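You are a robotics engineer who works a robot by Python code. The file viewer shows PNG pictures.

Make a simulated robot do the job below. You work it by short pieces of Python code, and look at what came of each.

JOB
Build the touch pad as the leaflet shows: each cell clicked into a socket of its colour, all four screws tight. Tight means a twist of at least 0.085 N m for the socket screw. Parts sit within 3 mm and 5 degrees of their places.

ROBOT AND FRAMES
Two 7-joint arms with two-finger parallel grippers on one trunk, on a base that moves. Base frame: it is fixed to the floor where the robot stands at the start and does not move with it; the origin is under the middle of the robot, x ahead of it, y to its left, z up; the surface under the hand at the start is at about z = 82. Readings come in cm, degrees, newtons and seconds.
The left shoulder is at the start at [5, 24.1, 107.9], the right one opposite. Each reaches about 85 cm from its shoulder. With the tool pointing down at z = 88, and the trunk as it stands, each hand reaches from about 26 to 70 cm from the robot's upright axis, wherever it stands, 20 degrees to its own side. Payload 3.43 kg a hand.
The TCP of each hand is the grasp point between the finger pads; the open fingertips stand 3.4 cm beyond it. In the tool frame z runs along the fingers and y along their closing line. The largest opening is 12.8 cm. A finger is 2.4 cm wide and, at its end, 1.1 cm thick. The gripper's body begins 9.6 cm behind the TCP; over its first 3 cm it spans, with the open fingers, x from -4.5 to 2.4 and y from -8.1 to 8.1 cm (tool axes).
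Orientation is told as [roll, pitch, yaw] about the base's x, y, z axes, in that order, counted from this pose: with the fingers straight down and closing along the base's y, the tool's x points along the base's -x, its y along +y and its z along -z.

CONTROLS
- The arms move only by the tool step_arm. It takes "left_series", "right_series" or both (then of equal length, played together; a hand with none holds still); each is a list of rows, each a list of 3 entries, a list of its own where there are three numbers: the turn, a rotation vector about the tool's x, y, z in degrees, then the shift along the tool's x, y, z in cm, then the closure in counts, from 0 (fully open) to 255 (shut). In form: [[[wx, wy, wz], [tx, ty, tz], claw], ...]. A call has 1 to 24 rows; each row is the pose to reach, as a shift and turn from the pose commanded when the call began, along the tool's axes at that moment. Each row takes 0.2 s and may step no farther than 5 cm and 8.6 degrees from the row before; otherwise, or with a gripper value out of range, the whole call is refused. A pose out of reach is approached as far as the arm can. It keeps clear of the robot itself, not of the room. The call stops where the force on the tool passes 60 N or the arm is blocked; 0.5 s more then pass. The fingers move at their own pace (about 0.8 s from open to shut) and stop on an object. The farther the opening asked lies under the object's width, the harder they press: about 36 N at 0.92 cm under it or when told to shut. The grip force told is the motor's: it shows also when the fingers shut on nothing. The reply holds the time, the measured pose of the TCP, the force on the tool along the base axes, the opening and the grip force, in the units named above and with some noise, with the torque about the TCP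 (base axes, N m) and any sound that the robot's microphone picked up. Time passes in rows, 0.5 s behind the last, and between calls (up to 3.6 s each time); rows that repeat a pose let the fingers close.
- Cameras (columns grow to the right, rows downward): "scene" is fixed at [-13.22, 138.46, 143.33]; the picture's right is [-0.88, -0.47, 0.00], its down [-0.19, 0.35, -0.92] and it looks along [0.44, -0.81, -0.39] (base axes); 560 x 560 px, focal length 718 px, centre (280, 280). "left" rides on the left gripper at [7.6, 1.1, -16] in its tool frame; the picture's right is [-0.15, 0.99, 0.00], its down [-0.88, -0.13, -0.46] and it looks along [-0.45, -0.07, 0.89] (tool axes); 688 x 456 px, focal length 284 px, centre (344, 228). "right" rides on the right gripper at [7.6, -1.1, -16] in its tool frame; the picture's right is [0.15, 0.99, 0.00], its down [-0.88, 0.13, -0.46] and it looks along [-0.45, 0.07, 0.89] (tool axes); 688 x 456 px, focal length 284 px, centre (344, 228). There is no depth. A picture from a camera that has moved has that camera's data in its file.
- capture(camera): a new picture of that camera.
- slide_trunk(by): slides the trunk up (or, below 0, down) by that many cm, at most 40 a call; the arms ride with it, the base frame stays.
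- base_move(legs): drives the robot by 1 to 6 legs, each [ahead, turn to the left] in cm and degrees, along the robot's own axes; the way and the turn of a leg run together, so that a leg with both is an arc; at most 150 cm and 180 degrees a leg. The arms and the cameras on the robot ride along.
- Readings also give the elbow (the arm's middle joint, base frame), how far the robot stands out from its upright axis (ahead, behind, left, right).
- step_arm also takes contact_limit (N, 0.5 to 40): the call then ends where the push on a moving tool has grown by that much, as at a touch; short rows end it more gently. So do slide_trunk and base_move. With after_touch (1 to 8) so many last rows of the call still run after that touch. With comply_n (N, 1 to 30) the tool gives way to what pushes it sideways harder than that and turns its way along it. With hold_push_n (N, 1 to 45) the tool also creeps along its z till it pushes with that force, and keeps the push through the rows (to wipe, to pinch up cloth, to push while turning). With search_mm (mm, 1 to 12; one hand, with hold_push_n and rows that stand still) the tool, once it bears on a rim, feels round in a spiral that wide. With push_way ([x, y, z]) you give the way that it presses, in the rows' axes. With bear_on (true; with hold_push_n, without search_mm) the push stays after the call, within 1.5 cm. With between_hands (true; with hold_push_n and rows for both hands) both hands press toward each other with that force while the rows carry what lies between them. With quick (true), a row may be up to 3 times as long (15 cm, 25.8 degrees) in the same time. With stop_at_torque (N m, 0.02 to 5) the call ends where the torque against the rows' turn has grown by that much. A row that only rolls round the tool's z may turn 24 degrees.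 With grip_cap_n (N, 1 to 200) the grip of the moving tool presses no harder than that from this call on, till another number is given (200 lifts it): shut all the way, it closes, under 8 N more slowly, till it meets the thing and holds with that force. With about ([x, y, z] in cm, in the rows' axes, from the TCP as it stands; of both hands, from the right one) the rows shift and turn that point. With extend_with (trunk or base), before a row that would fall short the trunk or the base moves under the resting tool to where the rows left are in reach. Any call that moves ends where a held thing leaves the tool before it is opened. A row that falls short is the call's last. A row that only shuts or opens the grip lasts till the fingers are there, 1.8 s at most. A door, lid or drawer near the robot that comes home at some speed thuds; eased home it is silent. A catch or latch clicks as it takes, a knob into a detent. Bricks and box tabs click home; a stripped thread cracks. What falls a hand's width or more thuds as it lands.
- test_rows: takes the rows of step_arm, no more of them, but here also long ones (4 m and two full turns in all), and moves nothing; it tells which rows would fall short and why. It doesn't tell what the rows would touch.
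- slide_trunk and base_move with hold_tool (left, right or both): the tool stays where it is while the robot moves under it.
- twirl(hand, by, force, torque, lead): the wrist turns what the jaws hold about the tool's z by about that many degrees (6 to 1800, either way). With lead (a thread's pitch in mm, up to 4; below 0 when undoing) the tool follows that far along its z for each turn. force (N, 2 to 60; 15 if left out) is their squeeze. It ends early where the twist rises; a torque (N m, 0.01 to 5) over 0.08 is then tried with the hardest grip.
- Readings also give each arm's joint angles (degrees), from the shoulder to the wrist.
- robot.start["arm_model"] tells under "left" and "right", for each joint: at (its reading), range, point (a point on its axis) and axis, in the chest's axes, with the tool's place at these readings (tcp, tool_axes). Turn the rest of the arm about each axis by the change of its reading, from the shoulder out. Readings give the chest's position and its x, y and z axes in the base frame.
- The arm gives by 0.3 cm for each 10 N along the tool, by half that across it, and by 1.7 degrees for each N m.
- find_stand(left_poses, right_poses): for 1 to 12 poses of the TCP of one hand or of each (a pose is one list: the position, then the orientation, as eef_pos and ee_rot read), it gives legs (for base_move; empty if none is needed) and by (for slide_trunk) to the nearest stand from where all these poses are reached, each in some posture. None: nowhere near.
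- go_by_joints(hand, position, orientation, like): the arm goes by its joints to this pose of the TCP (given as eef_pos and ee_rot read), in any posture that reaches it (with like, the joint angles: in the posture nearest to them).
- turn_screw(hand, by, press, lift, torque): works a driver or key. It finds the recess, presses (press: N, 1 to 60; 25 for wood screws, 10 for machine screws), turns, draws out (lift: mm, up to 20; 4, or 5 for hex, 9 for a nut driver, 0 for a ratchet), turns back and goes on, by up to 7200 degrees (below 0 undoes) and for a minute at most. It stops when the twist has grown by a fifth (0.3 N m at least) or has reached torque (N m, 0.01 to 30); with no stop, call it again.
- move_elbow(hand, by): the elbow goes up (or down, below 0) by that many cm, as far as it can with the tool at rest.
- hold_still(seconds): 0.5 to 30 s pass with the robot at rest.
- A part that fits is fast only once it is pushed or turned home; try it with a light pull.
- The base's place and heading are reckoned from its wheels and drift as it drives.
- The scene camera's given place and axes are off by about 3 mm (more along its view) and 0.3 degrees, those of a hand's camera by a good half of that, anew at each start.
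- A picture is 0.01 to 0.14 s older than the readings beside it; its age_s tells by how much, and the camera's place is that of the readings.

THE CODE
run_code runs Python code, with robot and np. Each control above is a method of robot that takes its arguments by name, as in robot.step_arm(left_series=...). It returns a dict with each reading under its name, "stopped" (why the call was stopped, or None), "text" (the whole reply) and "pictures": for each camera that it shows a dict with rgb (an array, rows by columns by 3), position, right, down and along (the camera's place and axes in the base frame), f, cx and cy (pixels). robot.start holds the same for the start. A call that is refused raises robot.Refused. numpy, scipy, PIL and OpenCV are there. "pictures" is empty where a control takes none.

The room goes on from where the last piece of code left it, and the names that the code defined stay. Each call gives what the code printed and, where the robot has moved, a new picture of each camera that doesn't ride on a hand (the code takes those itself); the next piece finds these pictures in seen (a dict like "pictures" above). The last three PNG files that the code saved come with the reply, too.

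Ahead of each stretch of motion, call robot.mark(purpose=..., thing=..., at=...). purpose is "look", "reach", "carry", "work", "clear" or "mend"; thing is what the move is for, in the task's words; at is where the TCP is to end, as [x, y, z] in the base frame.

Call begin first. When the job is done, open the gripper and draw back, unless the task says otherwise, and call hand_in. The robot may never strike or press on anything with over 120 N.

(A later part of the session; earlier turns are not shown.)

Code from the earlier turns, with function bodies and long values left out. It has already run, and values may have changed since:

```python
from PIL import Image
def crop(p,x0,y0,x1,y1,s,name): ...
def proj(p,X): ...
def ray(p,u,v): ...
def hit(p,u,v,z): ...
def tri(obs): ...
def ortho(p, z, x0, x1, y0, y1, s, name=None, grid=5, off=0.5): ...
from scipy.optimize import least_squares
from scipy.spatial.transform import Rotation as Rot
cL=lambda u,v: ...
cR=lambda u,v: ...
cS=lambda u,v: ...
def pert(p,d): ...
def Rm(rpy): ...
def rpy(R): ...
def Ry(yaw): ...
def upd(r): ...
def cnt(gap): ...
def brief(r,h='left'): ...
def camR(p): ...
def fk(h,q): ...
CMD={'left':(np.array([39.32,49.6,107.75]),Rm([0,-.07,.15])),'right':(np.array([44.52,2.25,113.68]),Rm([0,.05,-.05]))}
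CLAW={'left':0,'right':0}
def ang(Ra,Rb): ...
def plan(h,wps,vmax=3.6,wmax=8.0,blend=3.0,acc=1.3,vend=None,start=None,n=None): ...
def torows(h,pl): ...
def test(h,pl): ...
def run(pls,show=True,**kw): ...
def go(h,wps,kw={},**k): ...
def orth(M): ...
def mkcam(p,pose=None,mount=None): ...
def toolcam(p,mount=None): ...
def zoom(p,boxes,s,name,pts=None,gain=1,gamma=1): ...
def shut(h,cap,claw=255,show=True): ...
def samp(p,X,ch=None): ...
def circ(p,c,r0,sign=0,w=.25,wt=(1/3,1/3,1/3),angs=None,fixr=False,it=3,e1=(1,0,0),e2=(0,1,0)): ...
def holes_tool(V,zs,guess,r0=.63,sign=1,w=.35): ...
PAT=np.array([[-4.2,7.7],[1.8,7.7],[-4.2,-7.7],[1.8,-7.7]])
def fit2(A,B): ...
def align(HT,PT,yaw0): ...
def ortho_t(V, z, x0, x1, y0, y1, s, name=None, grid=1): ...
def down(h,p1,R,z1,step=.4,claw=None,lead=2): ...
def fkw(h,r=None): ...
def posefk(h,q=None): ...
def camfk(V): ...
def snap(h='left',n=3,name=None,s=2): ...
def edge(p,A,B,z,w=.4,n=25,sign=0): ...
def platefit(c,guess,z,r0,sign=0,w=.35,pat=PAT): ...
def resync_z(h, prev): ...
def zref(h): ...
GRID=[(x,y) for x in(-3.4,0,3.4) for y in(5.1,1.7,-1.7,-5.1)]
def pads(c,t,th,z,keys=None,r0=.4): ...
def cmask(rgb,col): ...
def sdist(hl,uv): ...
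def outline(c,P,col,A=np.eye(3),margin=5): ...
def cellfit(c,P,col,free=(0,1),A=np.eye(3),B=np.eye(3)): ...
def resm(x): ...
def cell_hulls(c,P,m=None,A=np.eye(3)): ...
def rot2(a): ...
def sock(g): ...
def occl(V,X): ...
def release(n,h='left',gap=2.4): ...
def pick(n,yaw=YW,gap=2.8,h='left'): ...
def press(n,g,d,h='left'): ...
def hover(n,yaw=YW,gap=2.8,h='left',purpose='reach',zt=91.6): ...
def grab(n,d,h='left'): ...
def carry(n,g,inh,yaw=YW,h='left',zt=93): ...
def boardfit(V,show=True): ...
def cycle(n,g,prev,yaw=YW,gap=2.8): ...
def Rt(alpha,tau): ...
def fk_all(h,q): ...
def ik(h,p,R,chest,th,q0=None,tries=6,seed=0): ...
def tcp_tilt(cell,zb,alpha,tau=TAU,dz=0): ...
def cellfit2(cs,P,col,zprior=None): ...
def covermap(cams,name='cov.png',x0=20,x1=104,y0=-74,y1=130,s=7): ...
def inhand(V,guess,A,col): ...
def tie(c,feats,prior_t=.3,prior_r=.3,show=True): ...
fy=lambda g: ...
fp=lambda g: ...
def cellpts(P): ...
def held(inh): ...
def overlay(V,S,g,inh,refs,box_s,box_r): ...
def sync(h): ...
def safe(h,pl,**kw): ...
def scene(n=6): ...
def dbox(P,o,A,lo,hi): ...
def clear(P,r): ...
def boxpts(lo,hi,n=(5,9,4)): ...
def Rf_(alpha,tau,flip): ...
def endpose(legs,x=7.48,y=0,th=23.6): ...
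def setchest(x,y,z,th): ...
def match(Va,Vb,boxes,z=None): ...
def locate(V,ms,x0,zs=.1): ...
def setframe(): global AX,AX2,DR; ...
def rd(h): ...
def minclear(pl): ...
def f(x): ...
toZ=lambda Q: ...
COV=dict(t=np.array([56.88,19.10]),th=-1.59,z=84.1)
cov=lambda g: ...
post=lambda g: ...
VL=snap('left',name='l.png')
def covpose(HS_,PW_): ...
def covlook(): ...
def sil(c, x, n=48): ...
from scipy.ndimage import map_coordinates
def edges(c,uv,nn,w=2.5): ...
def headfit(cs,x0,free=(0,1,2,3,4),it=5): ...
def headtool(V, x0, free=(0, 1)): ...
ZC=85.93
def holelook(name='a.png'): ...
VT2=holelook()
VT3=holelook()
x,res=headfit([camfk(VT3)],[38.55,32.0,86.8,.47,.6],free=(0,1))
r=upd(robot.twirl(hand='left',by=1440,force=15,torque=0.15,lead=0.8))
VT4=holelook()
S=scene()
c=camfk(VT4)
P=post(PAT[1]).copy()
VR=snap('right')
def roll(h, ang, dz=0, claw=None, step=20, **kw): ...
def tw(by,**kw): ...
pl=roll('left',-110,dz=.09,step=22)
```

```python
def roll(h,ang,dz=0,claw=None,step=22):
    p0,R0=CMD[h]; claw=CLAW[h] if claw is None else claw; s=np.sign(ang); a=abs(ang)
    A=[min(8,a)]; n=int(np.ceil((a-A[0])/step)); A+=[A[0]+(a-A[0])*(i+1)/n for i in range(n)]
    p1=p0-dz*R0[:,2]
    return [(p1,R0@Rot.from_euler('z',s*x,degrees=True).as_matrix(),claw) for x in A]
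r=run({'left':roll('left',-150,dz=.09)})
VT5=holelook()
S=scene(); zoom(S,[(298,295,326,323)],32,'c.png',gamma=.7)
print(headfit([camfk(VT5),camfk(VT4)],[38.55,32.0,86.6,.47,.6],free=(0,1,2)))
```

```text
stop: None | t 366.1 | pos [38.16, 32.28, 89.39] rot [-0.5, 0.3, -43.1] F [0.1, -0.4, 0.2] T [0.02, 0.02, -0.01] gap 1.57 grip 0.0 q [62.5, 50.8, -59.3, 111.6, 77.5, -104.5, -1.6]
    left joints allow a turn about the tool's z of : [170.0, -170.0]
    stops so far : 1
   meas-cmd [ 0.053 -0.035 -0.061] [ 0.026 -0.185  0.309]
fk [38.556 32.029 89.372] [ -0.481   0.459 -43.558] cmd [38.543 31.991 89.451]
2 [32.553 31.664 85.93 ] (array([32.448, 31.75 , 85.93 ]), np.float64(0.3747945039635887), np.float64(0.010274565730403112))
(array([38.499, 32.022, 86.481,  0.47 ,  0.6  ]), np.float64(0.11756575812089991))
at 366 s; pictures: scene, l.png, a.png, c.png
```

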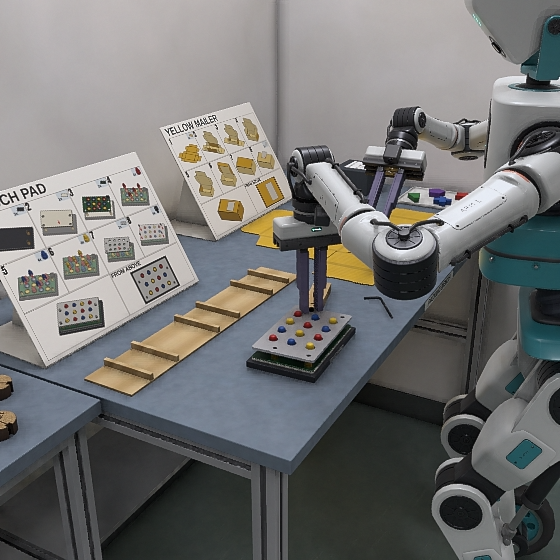

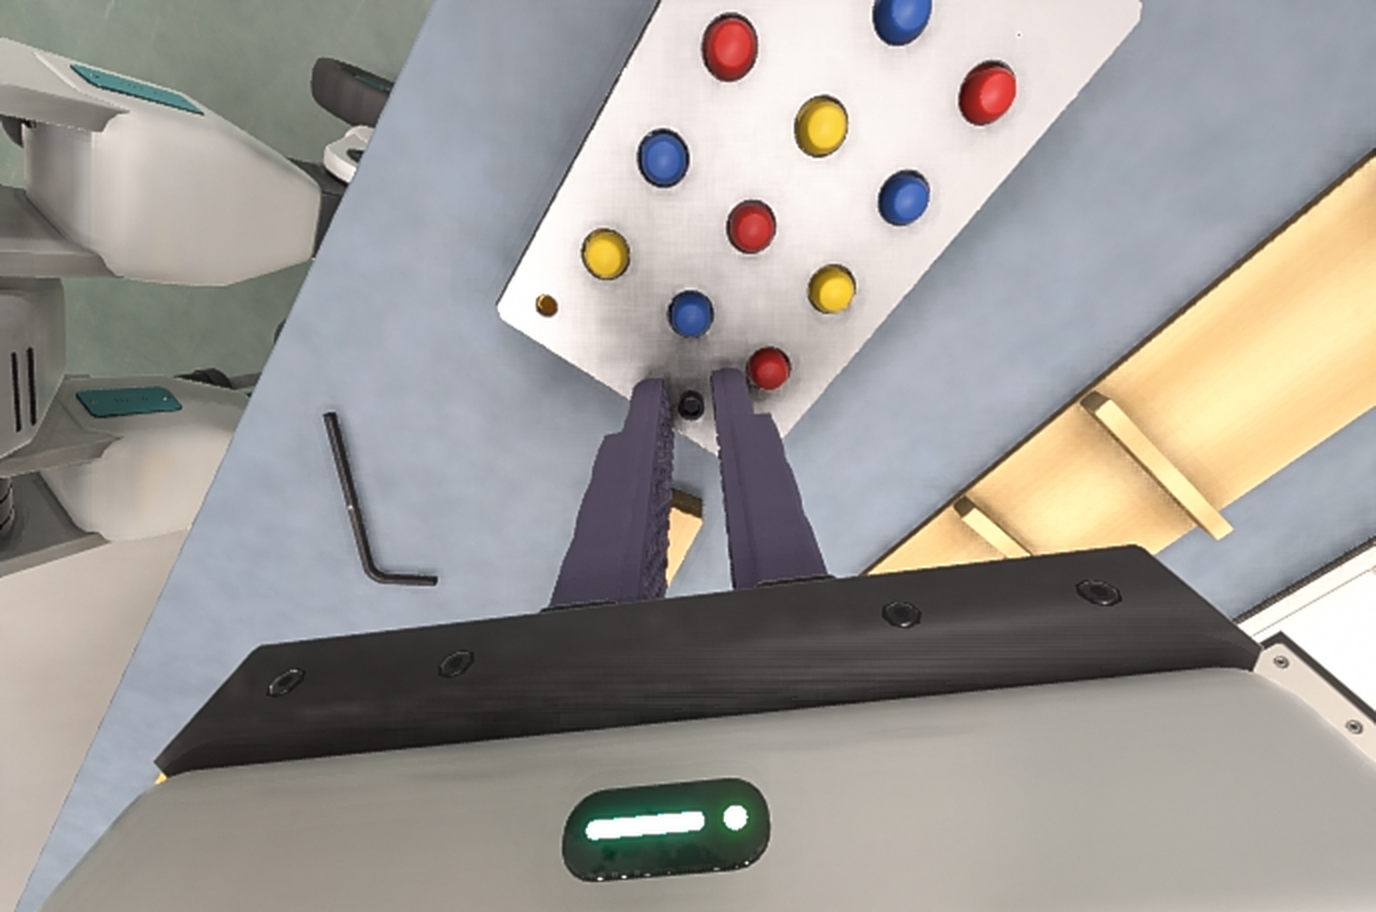

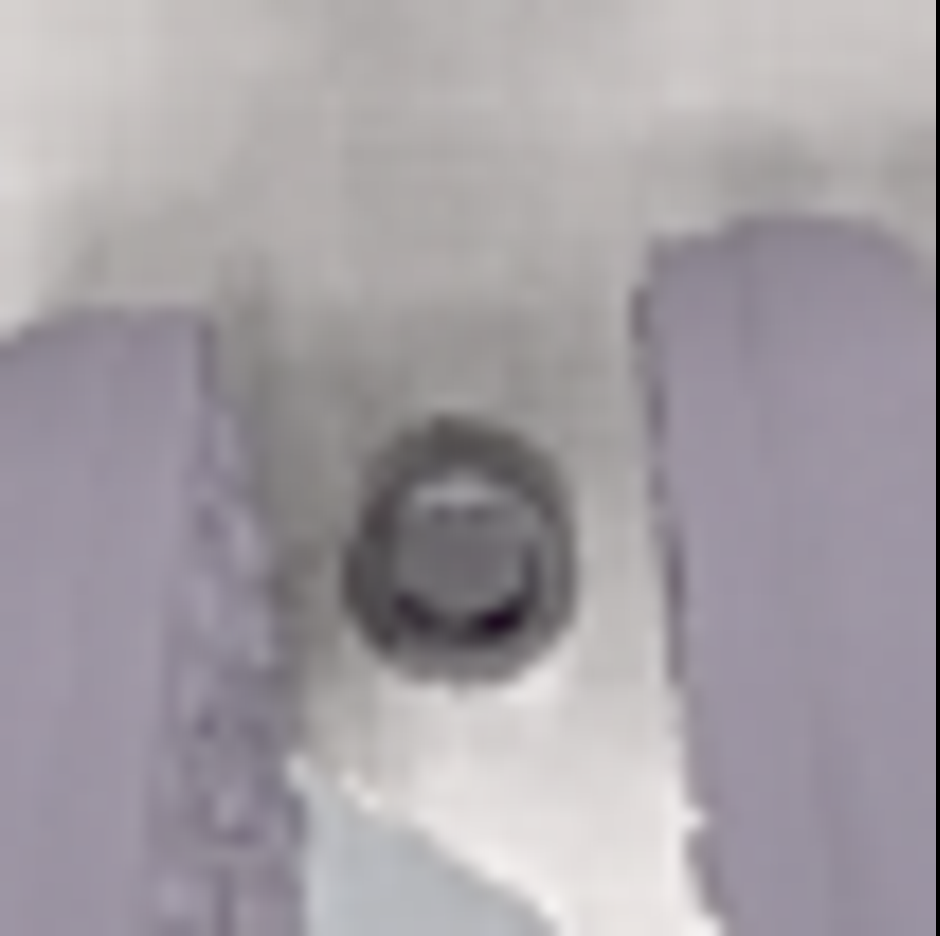

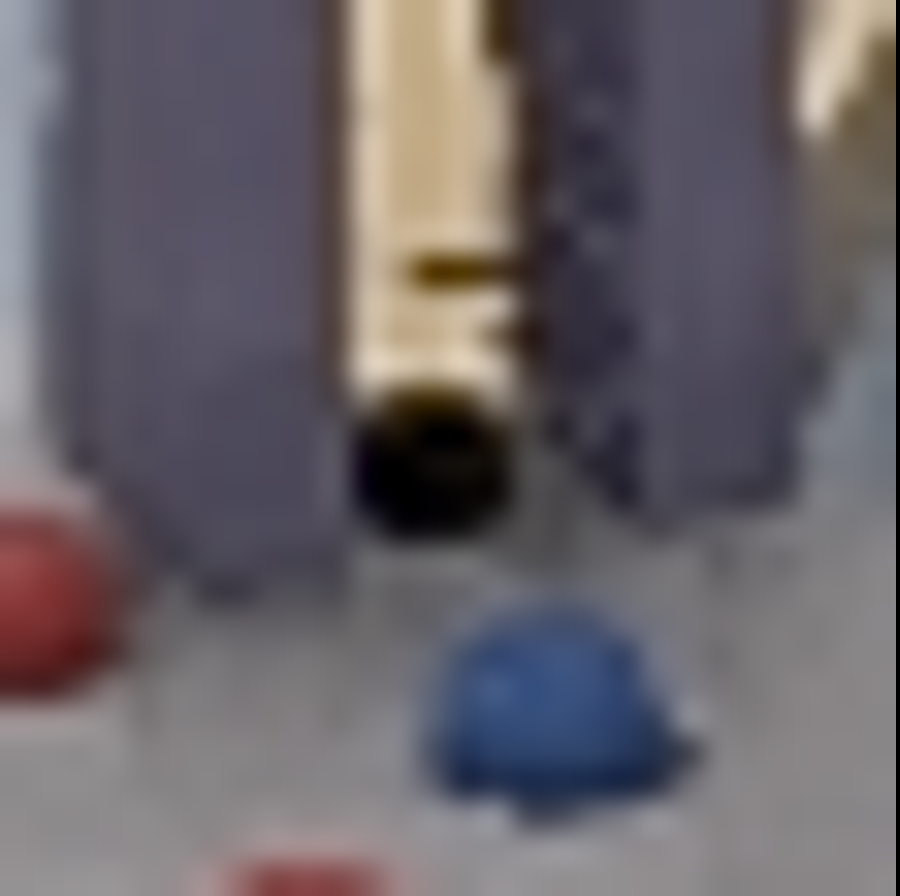

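```python
r=tw(270,force=30,torque=0.15,lead=0.2)
VT6=holelook()
```

```text
{'stopped': None, 'clock': 386.3, 'left_eef_pos': [38.35, 32.13, 89.42], 'left_ee_rot': [-0.7, -0.4, -133.0], 'left_force': [0.2, -1.0, -0.1], 'left_mean force': [-0.01, 0.46, 0.26], 'left_ft_torque': [0.03, 0.0, 0.01], 'left_finger_gap': 1.57, 'left_grip_force': 0.0, 'left_joint angles': [60.5, 49.6, -56.5, 111.9, 76.4, -106.6, -91.4], 'left_elbow': [15.38, 49.62, 105.24], 'stops so far': 1, 'fingers rolled': 270.0, 'strokes': 3}
fk [38.452 31.786 89.506] [  -0.651   -0.46  -133.566] cmd [38.618 31.795 89.463]
0 [31.72  47.042 85.93 ] (array([31.55 , 47.082, 85.93 ]), np.float64(0.36424326631297155), np.float64(0.008859206016926607))
1 [37.711 47.366 85.93 ] (array([37.559, 47.385, 85.93 ]), np.float64(0.3608911837683928), np.float64(0.008696232430879941))
2 [32.553 31.664 85.93 ] (array([32.585, 31.637, 85.93 ]), np.float64(0.38615383316275437), np.float64(0.04923724555547501))
at 386 s; pictures: scene, l.png, a.png
```

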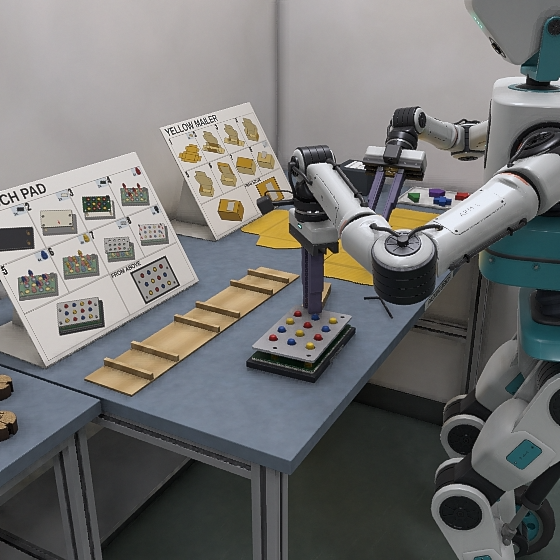

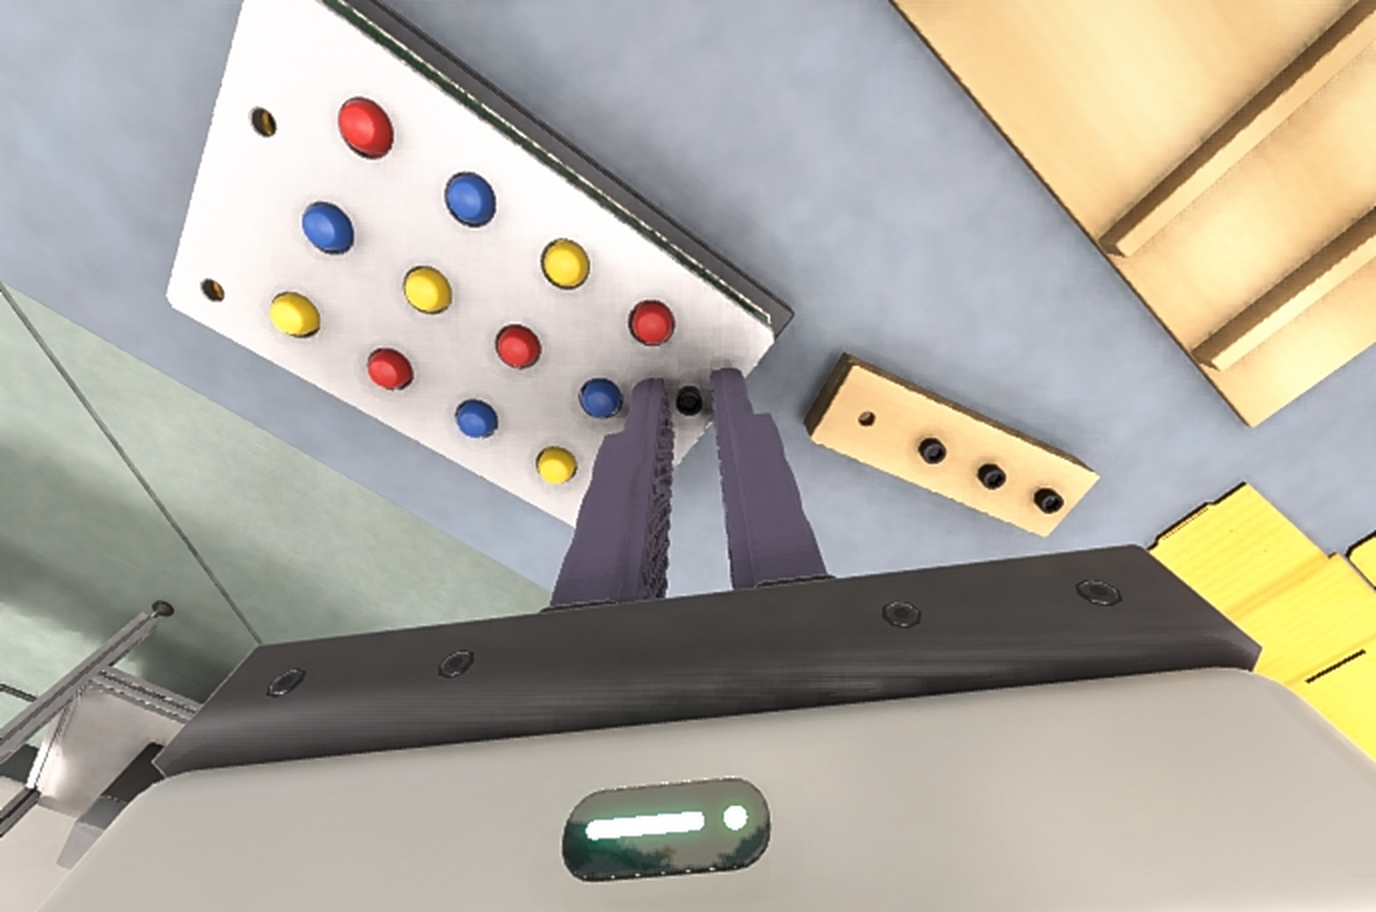

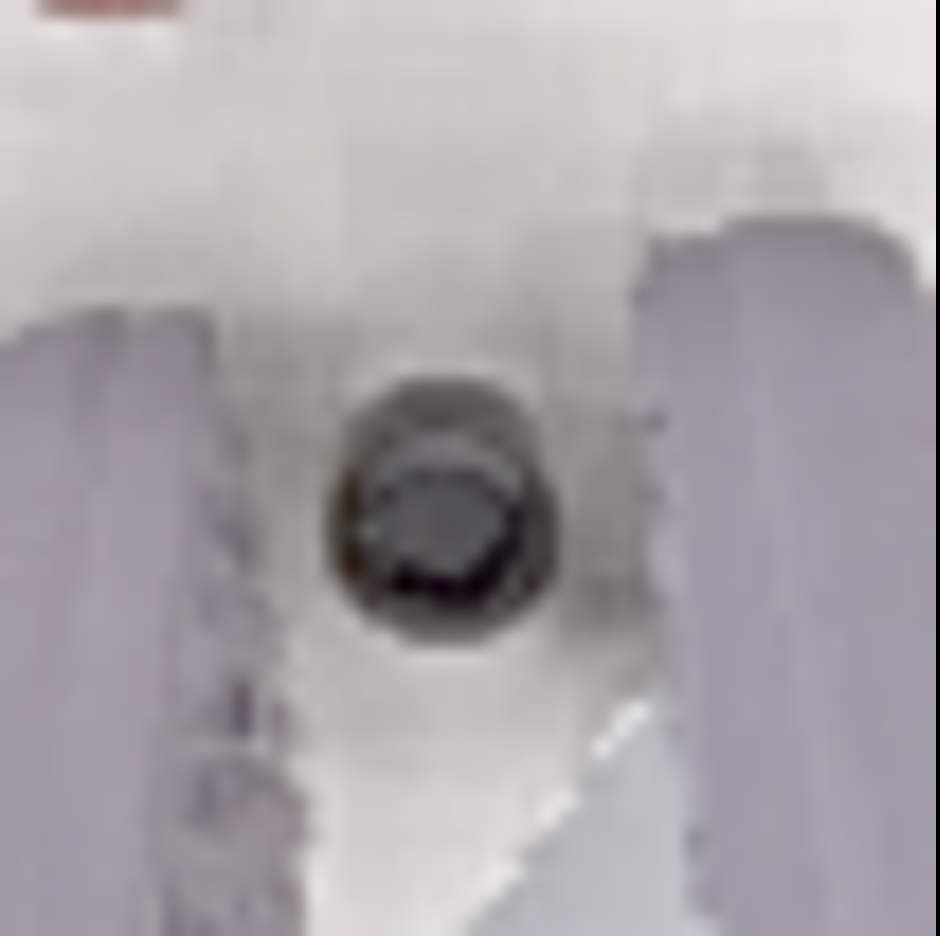

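```python
def headtop(V,z,xy=(38.53,32.0),s=260):
    c=camfk(V); x,res=headfit([c],[*xy,z,.47,.6],free=(0,1))
    g=np.linspace(-.65,.65,s); X,Y=np.meshgrid(-g,-g,indexing='ij')
    P=np.stack([x[0]+X,x[1]+Y,0*X+z],-1); uv=proj(c,P)-.5
    im=np.stack([map_coordinates(c['rgb'][...,k].astype(float),[uv[...,1],uv[...,0]],order=3) for k in range(3)],-1).mean(2)
    m=np.hypot(X,Y)<.4; lo,hi=np.percentile(im[m],[1,99]); return np.clip((im-lo)/(hi-lo)*220,0,255),x
V6b=snap('left',n=12)
ims=[headtop(V,z)[0] for V,z in[(VT3,86.8),(VT4,86.5),(VT5,86.5),(VT6,86.5),(V6b,86.5)]]
Image.fromarray(np.hstack(ims).astype(np.uint8)).save('a.png')
print(headtop(V6b,86.5)[1])
S=scene(); zoom(S,[(240,265,375,390)],9,'c.png',gamma=.7)
```

```text
[38.458 31.957 86.5    0.47   0.6  ]
at 386 s; pictures: a.png, c.png
```

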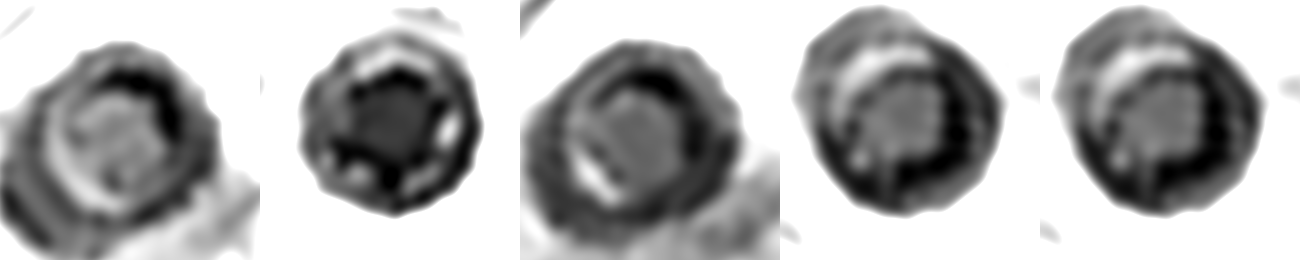

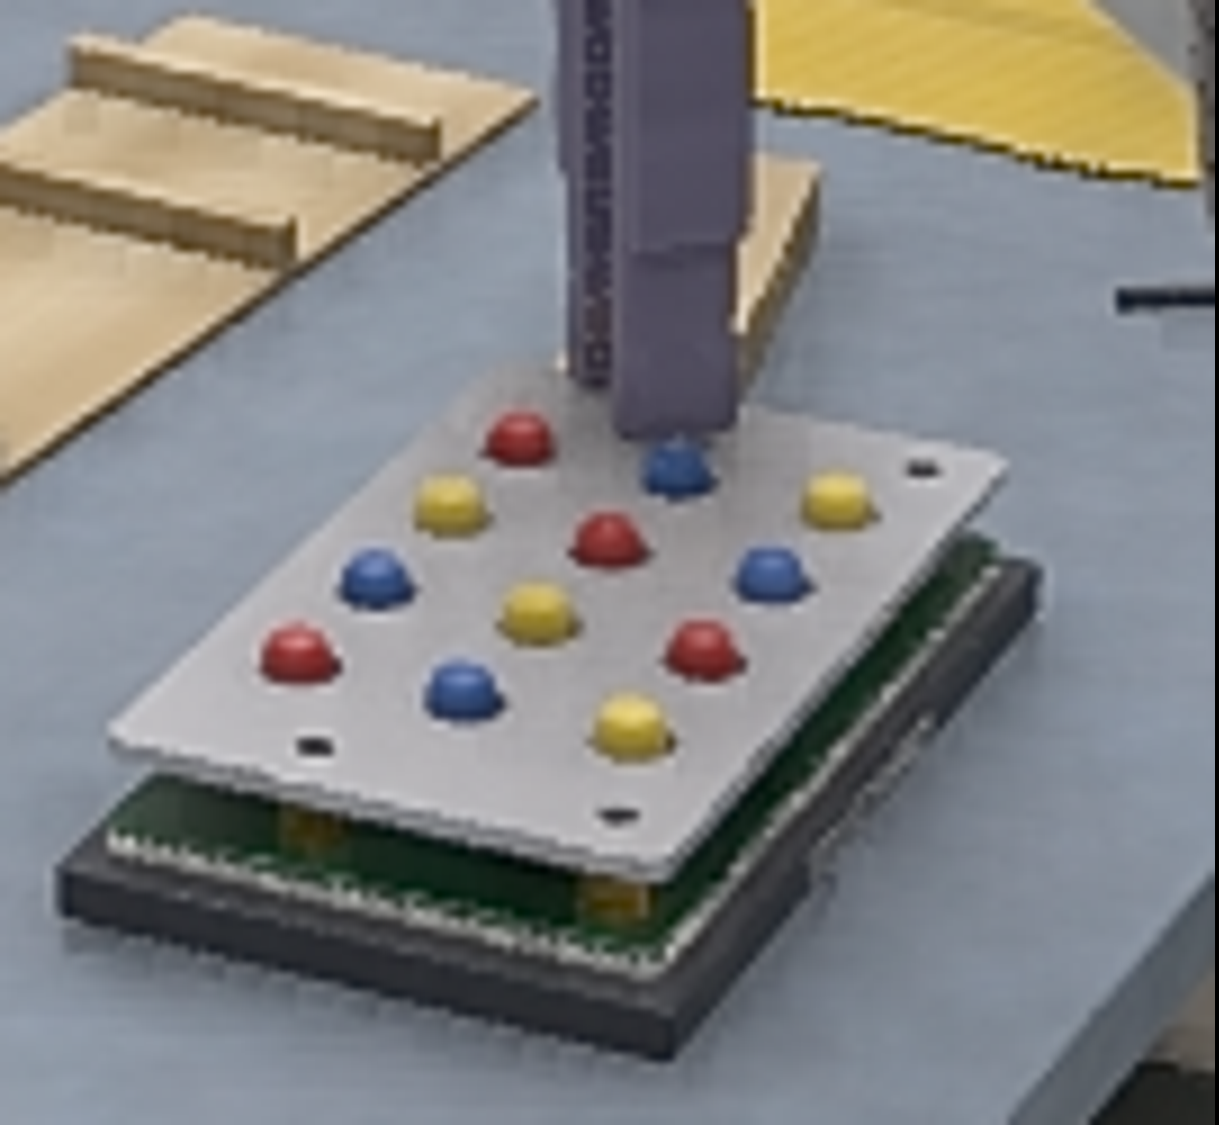

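```python
def back(h,xyz,yaw1,claw,step=22):
    # first row levels and centres, the rest only roll
    p0,R0=CMD[h]; y0=rpy(R0)[2]; y0=y0-360 if y0>150 else y0
    s=np.sign(yaw1-y0); a=abs(yaw1-y0); A=[min(7,a)]; n=int(np.ceil((a-A[0])/step)); A+=[A[0]+(a-A[0])*(i+1)/n for i in range(n)]
    return [(np.array(xyz,float),Ry(y0+s*x),claw) for x in A]
t,R=posefk('left'); CMD['left']=(t,CMD['left'][1])
r=run({'left':back('left',(38.47,31.95,89.46),-30,cnt(1.57))})
V7=holelook()
x,res=headfit([camfk(V7)],[38.5,32,86.5,.47,.6],free=(0,1)); e=V7['fk'][1].T@(x[:3]-V7['fk'][0]); print(x,res,'tool',e)
```

```text
stop: None | t 388.0 | pos [38.29, 32.36, 89.48] rot [0.0, -0.3, -29.3] F [-0.8, 0.3, 0.4] T [0.02, 0.02, -0.01] gap 1.57 grip 0.0 q [63.7, 51.9, -61.2, 112.4, 77.7, -102.6, 12.5]
    left joints allow a turn about the tool's z of : [180.0, -160.0]
    stops so far : 1
   meas-cmd [0.256 0.085 0.02 ] [-0.149 -0.26   0.221]
fk [38.574 32.075 89.289] [  0.142  -0.201 -29.814] cmd [38.47 31.95 89.46]
1 [37.711 47.366 85.93 ] (array([37.598, 47.298, 85.93 ]), np.float64(0.355283223958539), np.float64(0.008776737695020465))
2 [32.553 31.664 85.93 ] (array([32.483, 31.741, 85.93 ]), np.float64(0.370469357902072), np.float64(0.009020081519123702))
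[38.512 32.006 86.5    0.47   0.6  ] 0.1408570366355676 tool [ 0.029 -0.097  2.788]
at 388 s; pictures: scene, l.png, a.png
```

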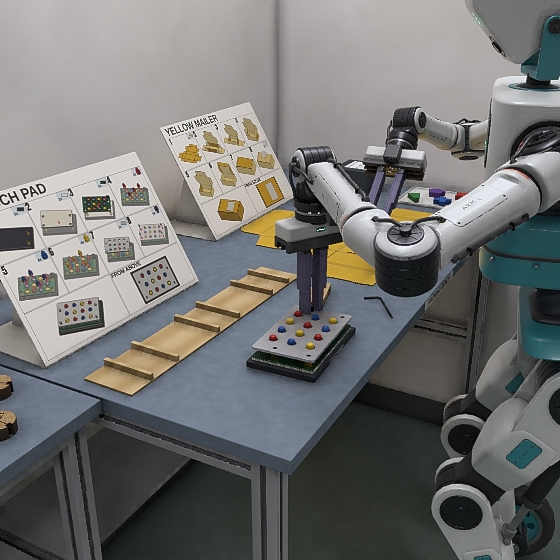

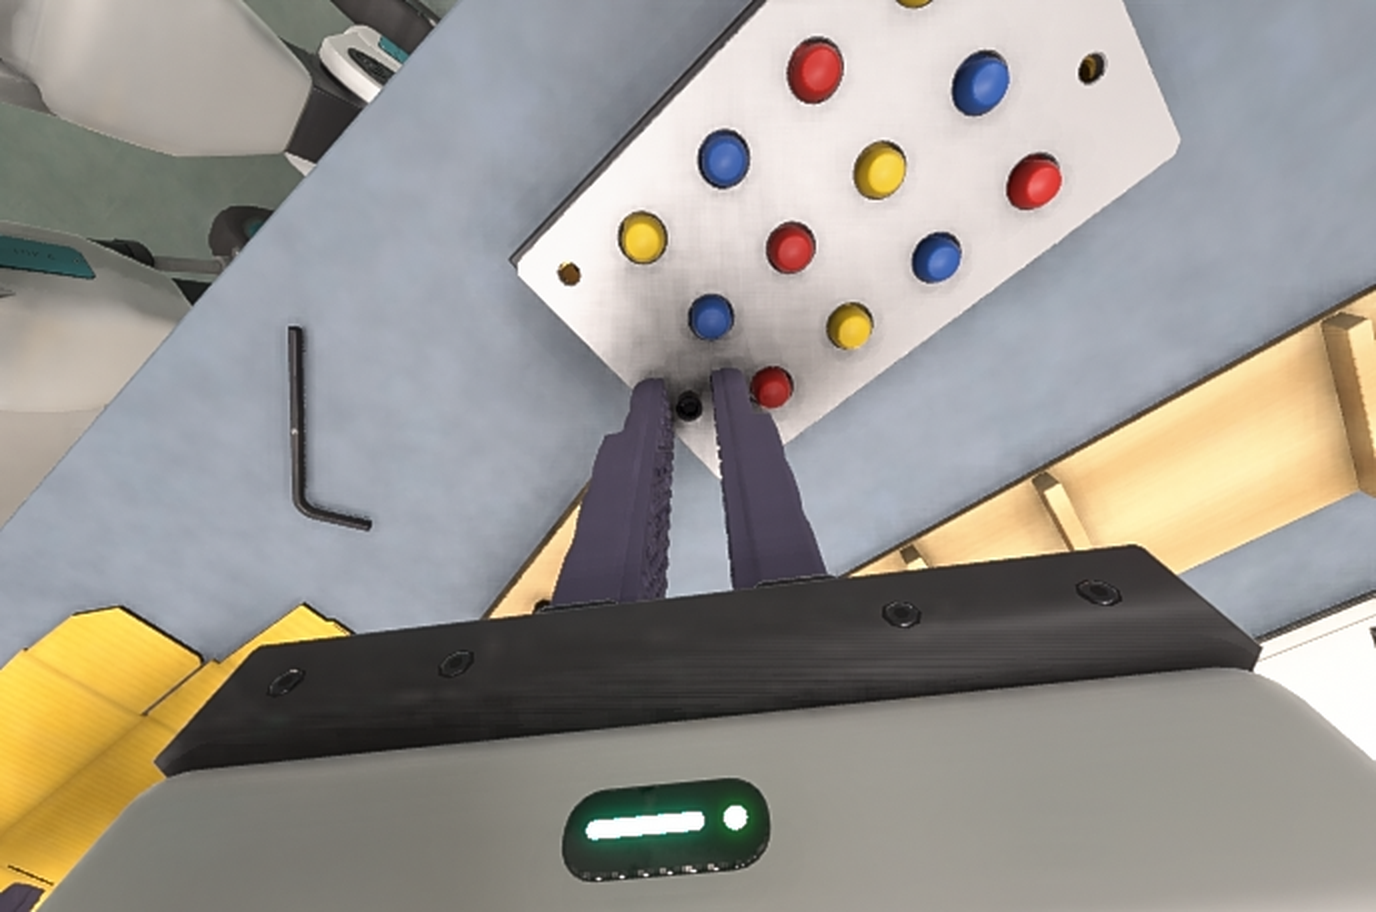

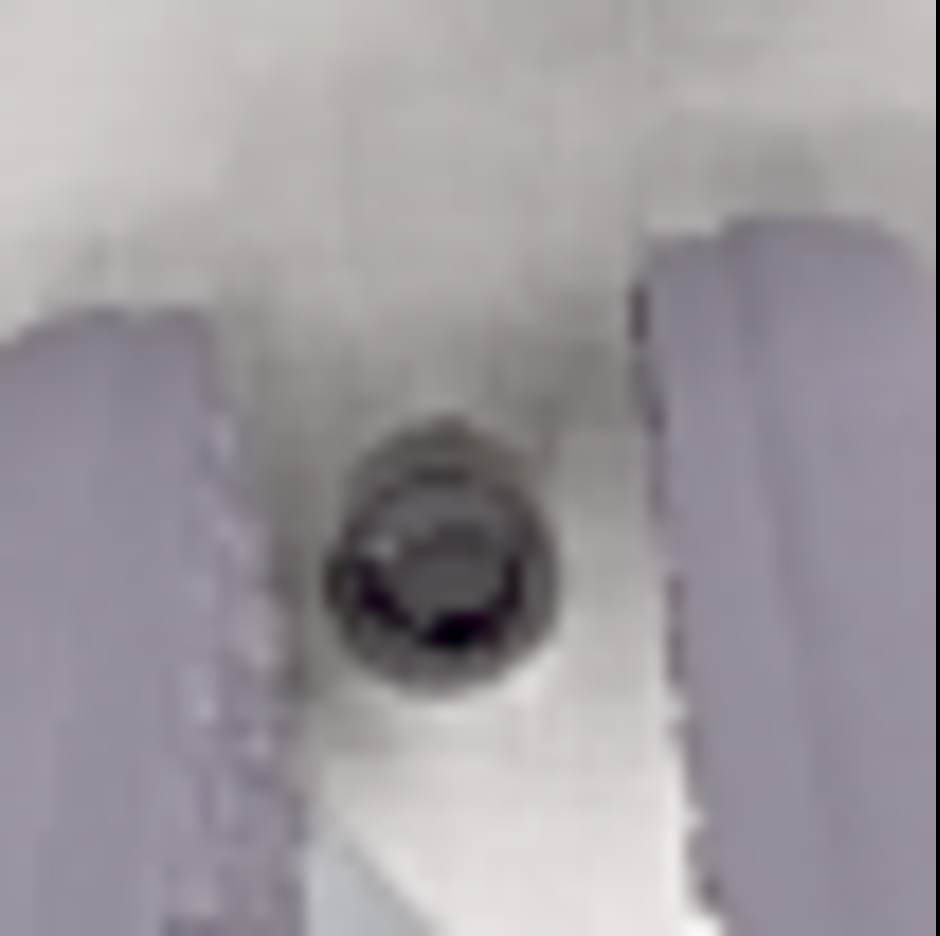

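```python
p0,R0=CMD['left']
p1=p0+R0@np.array([0,-.06,-.03])
r=run({'left':[(p1,R0,cnt(1.2))]},grip_cap_n=200,show=False)
r=shut('left',200)
pl=[(p1,R0@Rot.from_euler('z',7*(i+1),degrees=True).as_matrix(),255) for i in range(22)]
r=run({'left':pl},stop_at_torque=0.13)
V8=holelook()
```

```text
stop: None | t 389.3 | pos [38.13, 32.37, 89.41] rot [0.0, -0.3, -29.3] F [0.8, 0.0, -0.4] T [-0.02, -0.02, 0.0] gap 0.87 grip 36.4 q [63.6, 52.0, -61.1, 112.6, 77.8, -102.7, 12.7]
    left_mean force : [-0.01, -0.24, -0.27]
    right_mean force : [-0.16, -0.07, -0.13]
    left joints allow a turn about the tool's z of : [180.0, -160.0]
    stops so far : 1
   meas-cmd [ 0.126  0.148 -0.08 ] [-0.149 -0.26   0.221]
stop: stopped in row 8 (left hand): the torque grew by the amount asked; the commanded pose is now the measured one | t 392.1 | pos [38.18, 32.35, 89.41] rot [0.0, -0.3, -72.7] F [-0.1, 0.1, -0.1] T [0.03, -0.02, -0.04] gap 0.86 grip 35.9 q [64.9, 52.2, -62.6, 112.3, 78.6, -101.9, -30.7]
    left joints allow a turn about the tool's z of : [140.0, -200.0]
    stops so far : 1
    stopped in row 8 (left hand) : the torque grew by the amount asked; the commanded pose is now the measured one
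   meas-cmd [ 0.176  0.128 -0.08 ] [ -0.275   0.22  110.82 ]
fk [38.531 31.991 89.345] [ -0.025  -0.196 -73.214] cmd [38.44  31.898 89.49 ]
2 [32.553 31.664 85.93 ] (array([32.466, 31.734, 85.93 ]), np.float64(0.3643103751519866), np.float64(0.011971793160661715))
at 392 s; pictures: scene, l.png, a.png
```

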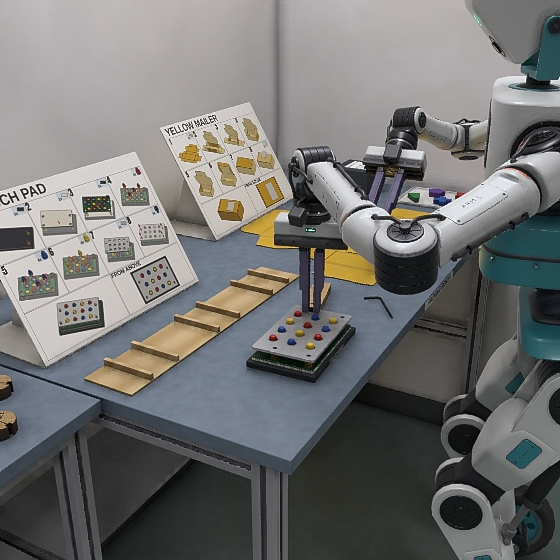

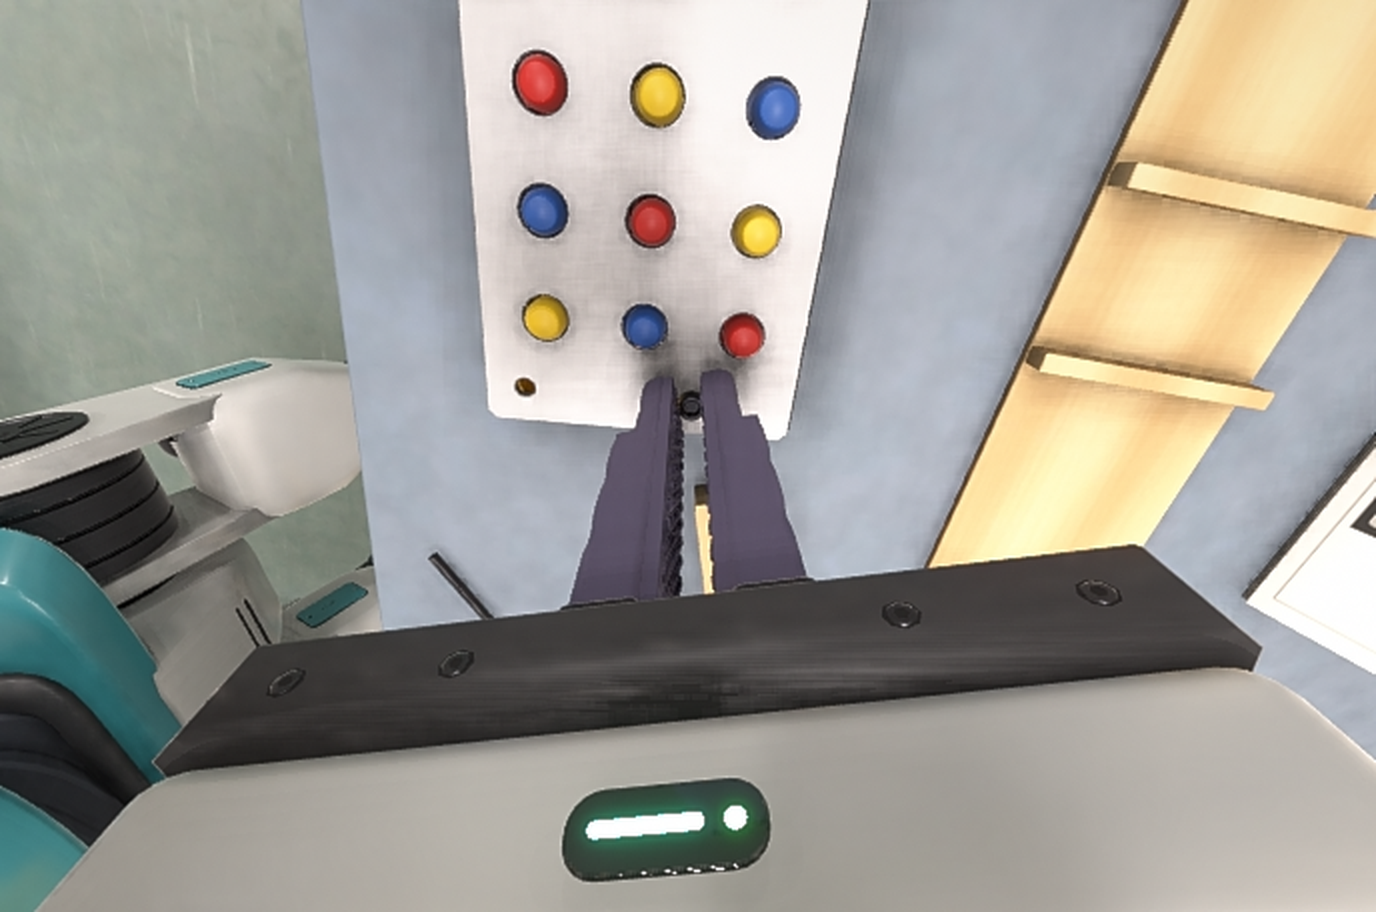

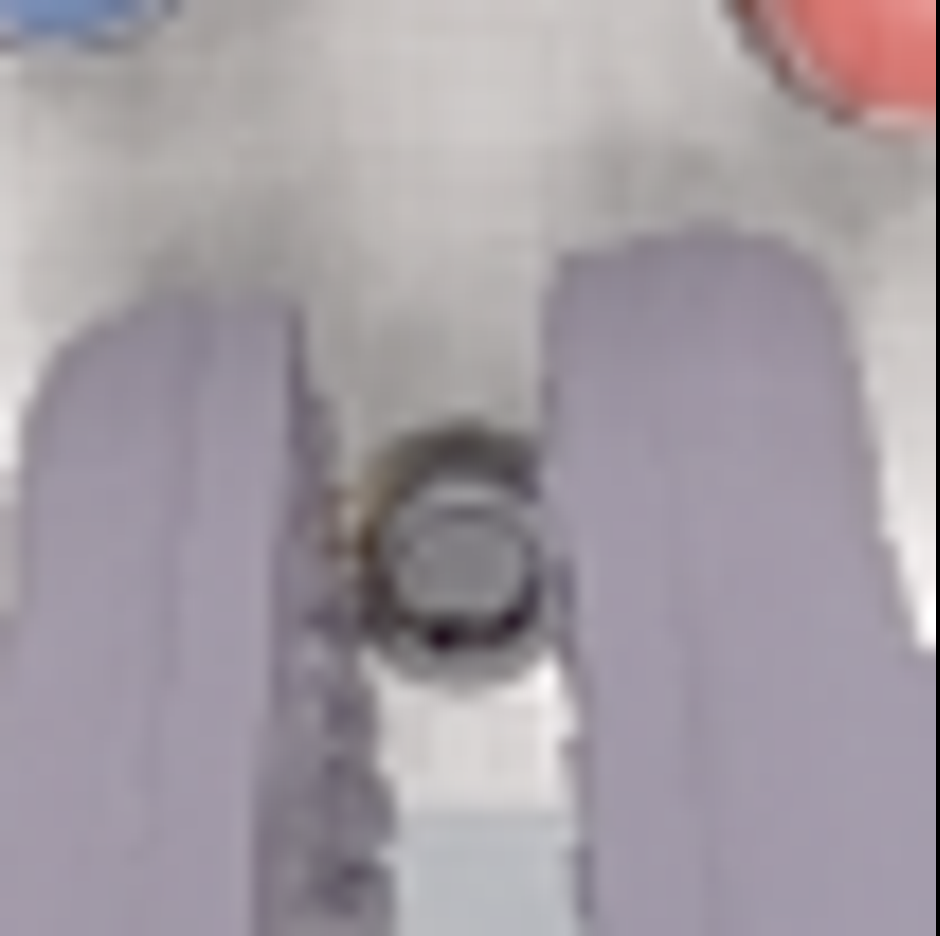

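```python
CMD['left']=(CMD['left'][0],Ry(-73.2))
p0,R0=CMD['left']
pl=[(p0,R0@Rot.from_euler('z',1.5*(i+1),degrees=True).as_matrix(),255) for i in range(4)]
r=run({'left':pl},stop_at_torque=0.22)
def torq(n=8):
    T=[]
    for i in range(n):
        q=robot.capture(camera='left')
        if 'left_ft_torque' not in q: break
        T.append(q['left_ft_torque'])
    return np.array(T)
T=torq(12); print(T.mean(0) if len(T) else None,T.std(0) if len(T) else None, T[:,2] if len(T) else '')
```

```text
stop: None | t 393.8 | pos [38.19, 32.35, 89.41] rot [-0.4, -0.2, -78.3] F [-2.2, -1.8, -0.7] T [-0.03, -0.02, 0.13] gap 0.87 grip 35.8 q [65.1, 52.1, -62.9, 111.9, 78.8, -101.9, -36.5]
    left joints allow a turn about the tool's z of : [130.0, -210.0]
    stops so far : 1
   meas-cmd [ 0.186  0.128 -0.08 ] [-0.273  0.354  0.42 ]
None None
at 394 s; pictures: scene
```

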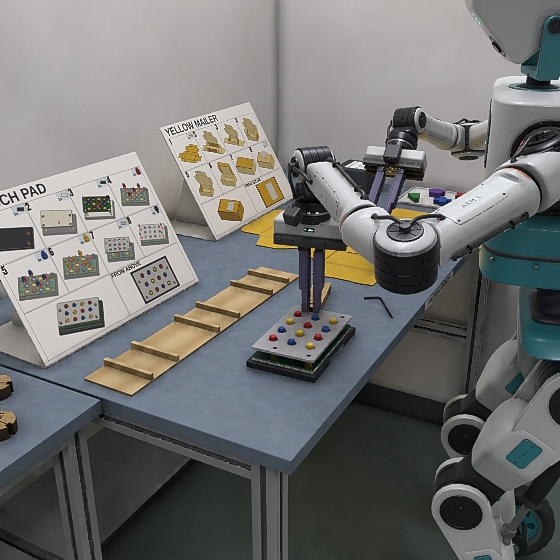

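```python
V9=holelook()
S=scene(); zoom(S,[(240,265,375,390)],9,'c.png',gamma=.7)
def covfit(V,x0=None,show=True,skip=()):
    # pose of the cover from the rims of its holes
    c=camfk(V); t,R=V['fk']; x0=COV.copy() if x0 is None else np.array(x0,float); O=[]
    for i,g in enumerate(list(PAT)+list(GRID)):
        if i in skip: continue
        P=np.array([*(x0[:2]+rot2(x0[2])@np.array(g)),ZC]); uv=proj(c,P); e=R.T@(P-t)
        if not(20<uv[0]<668 and 16<uv[1]<235): continue
        if e[0]<2.2 and abs(e[1])<3.3: continue
        if i>=4 and np.linalg.norm(P[:2]-c['position'][:2])>6.0: continue
        o=circ(c,P,.37 if i<4 else .79,sign=1,w=.25)
        if o[2]<.03: O.append((g,o[0][:2],o[1]))
    f=lambda x:np.concatenate([x[:2]+rot2(x[2])@np.array(g)-p for g,p,r_ in O])
    s=least_squares(f,x0,loss='cauchy',f_scale=.03)
    if show: print('cover',s.x,len(O),np.abs(s.fun).mean(),[round(o[2],2) for o in O])
    return s.x
COV=np.array([36.25,39.58,3.2])
for V in (VT2,VT3,VT5,VT6,V7,V8,V9): covfit(V,skip=(3,))
```

```text
fk [38.561 32.028 89.279] [ -0.315  -0.175 -78.84 ] cmd [38.44  31.898 89.49 ]
2 [32.553 31.664 85.93 ] (array([32.484, 31.799, 85.93 ]), np.float64(0.37377269637179983), np.float64(0.008457145981414699))
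cover [36.295 39.619  3.086] 7 0.0036165722592420885 [np.float64(0.38), np.float64(0.81), np.float64(0.81), np.float64(0.82), np.float64(0.82), np.float64(0.81), np.float64(0.81)]
cover [36.256 39.651  3.074] 7 0.002518291059955808 [np.float64(0.38), np.float64(0.81), np.float64(0.81), np.float64(0.81), np.float64(0.81), np.float64(0.81), np.float64(0.81)]
cover [36.221 39.629  3.065] 8 0.010545778366953806 [np.float64(0.37), np.float64(0.8), np.float64(0.8), np.float64(0.81), np.float64(0.81), np.float64(0.81), np.float64(0.81), np.float64(0.81)]
cover [36.163 39.605  3.026] 4 0.00541797879999395 [np.float64(0.36), np.float64(0.36), np.float64(0.81), np.float64(0.81)]
cover [36.245 39.616  3.173] 8 0.01954039272595054 [np.float64(0.36), np.float64(0.37), np.float64(0.8), np.float64(0.8), np.float64(0.81), np.float64(0.81), np.float64(0.8), np.float64(0.8)]
cover [36.241 39.604  3.057] 8 0.008670647009860089 [np.float64(0.36), np.float64(0.8), np.float64(0.8), np.float64(0.81), np.float64(0.8), np.float64(0.81), np.float64(0.8), np.float64(0.81)]
cover [36.244 39.655  3.122] 9 0.01689349826787634 [np.float64(0.37), np.float64(0.8), np.float64(0.8), np.float64(0.81), np.float64(0.8), np.float64(0.81), np.float64(0.8), np.float64(0.81), np.float64(0.8)]
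at 394 s; pictures: l.png, a.png, c.png
```

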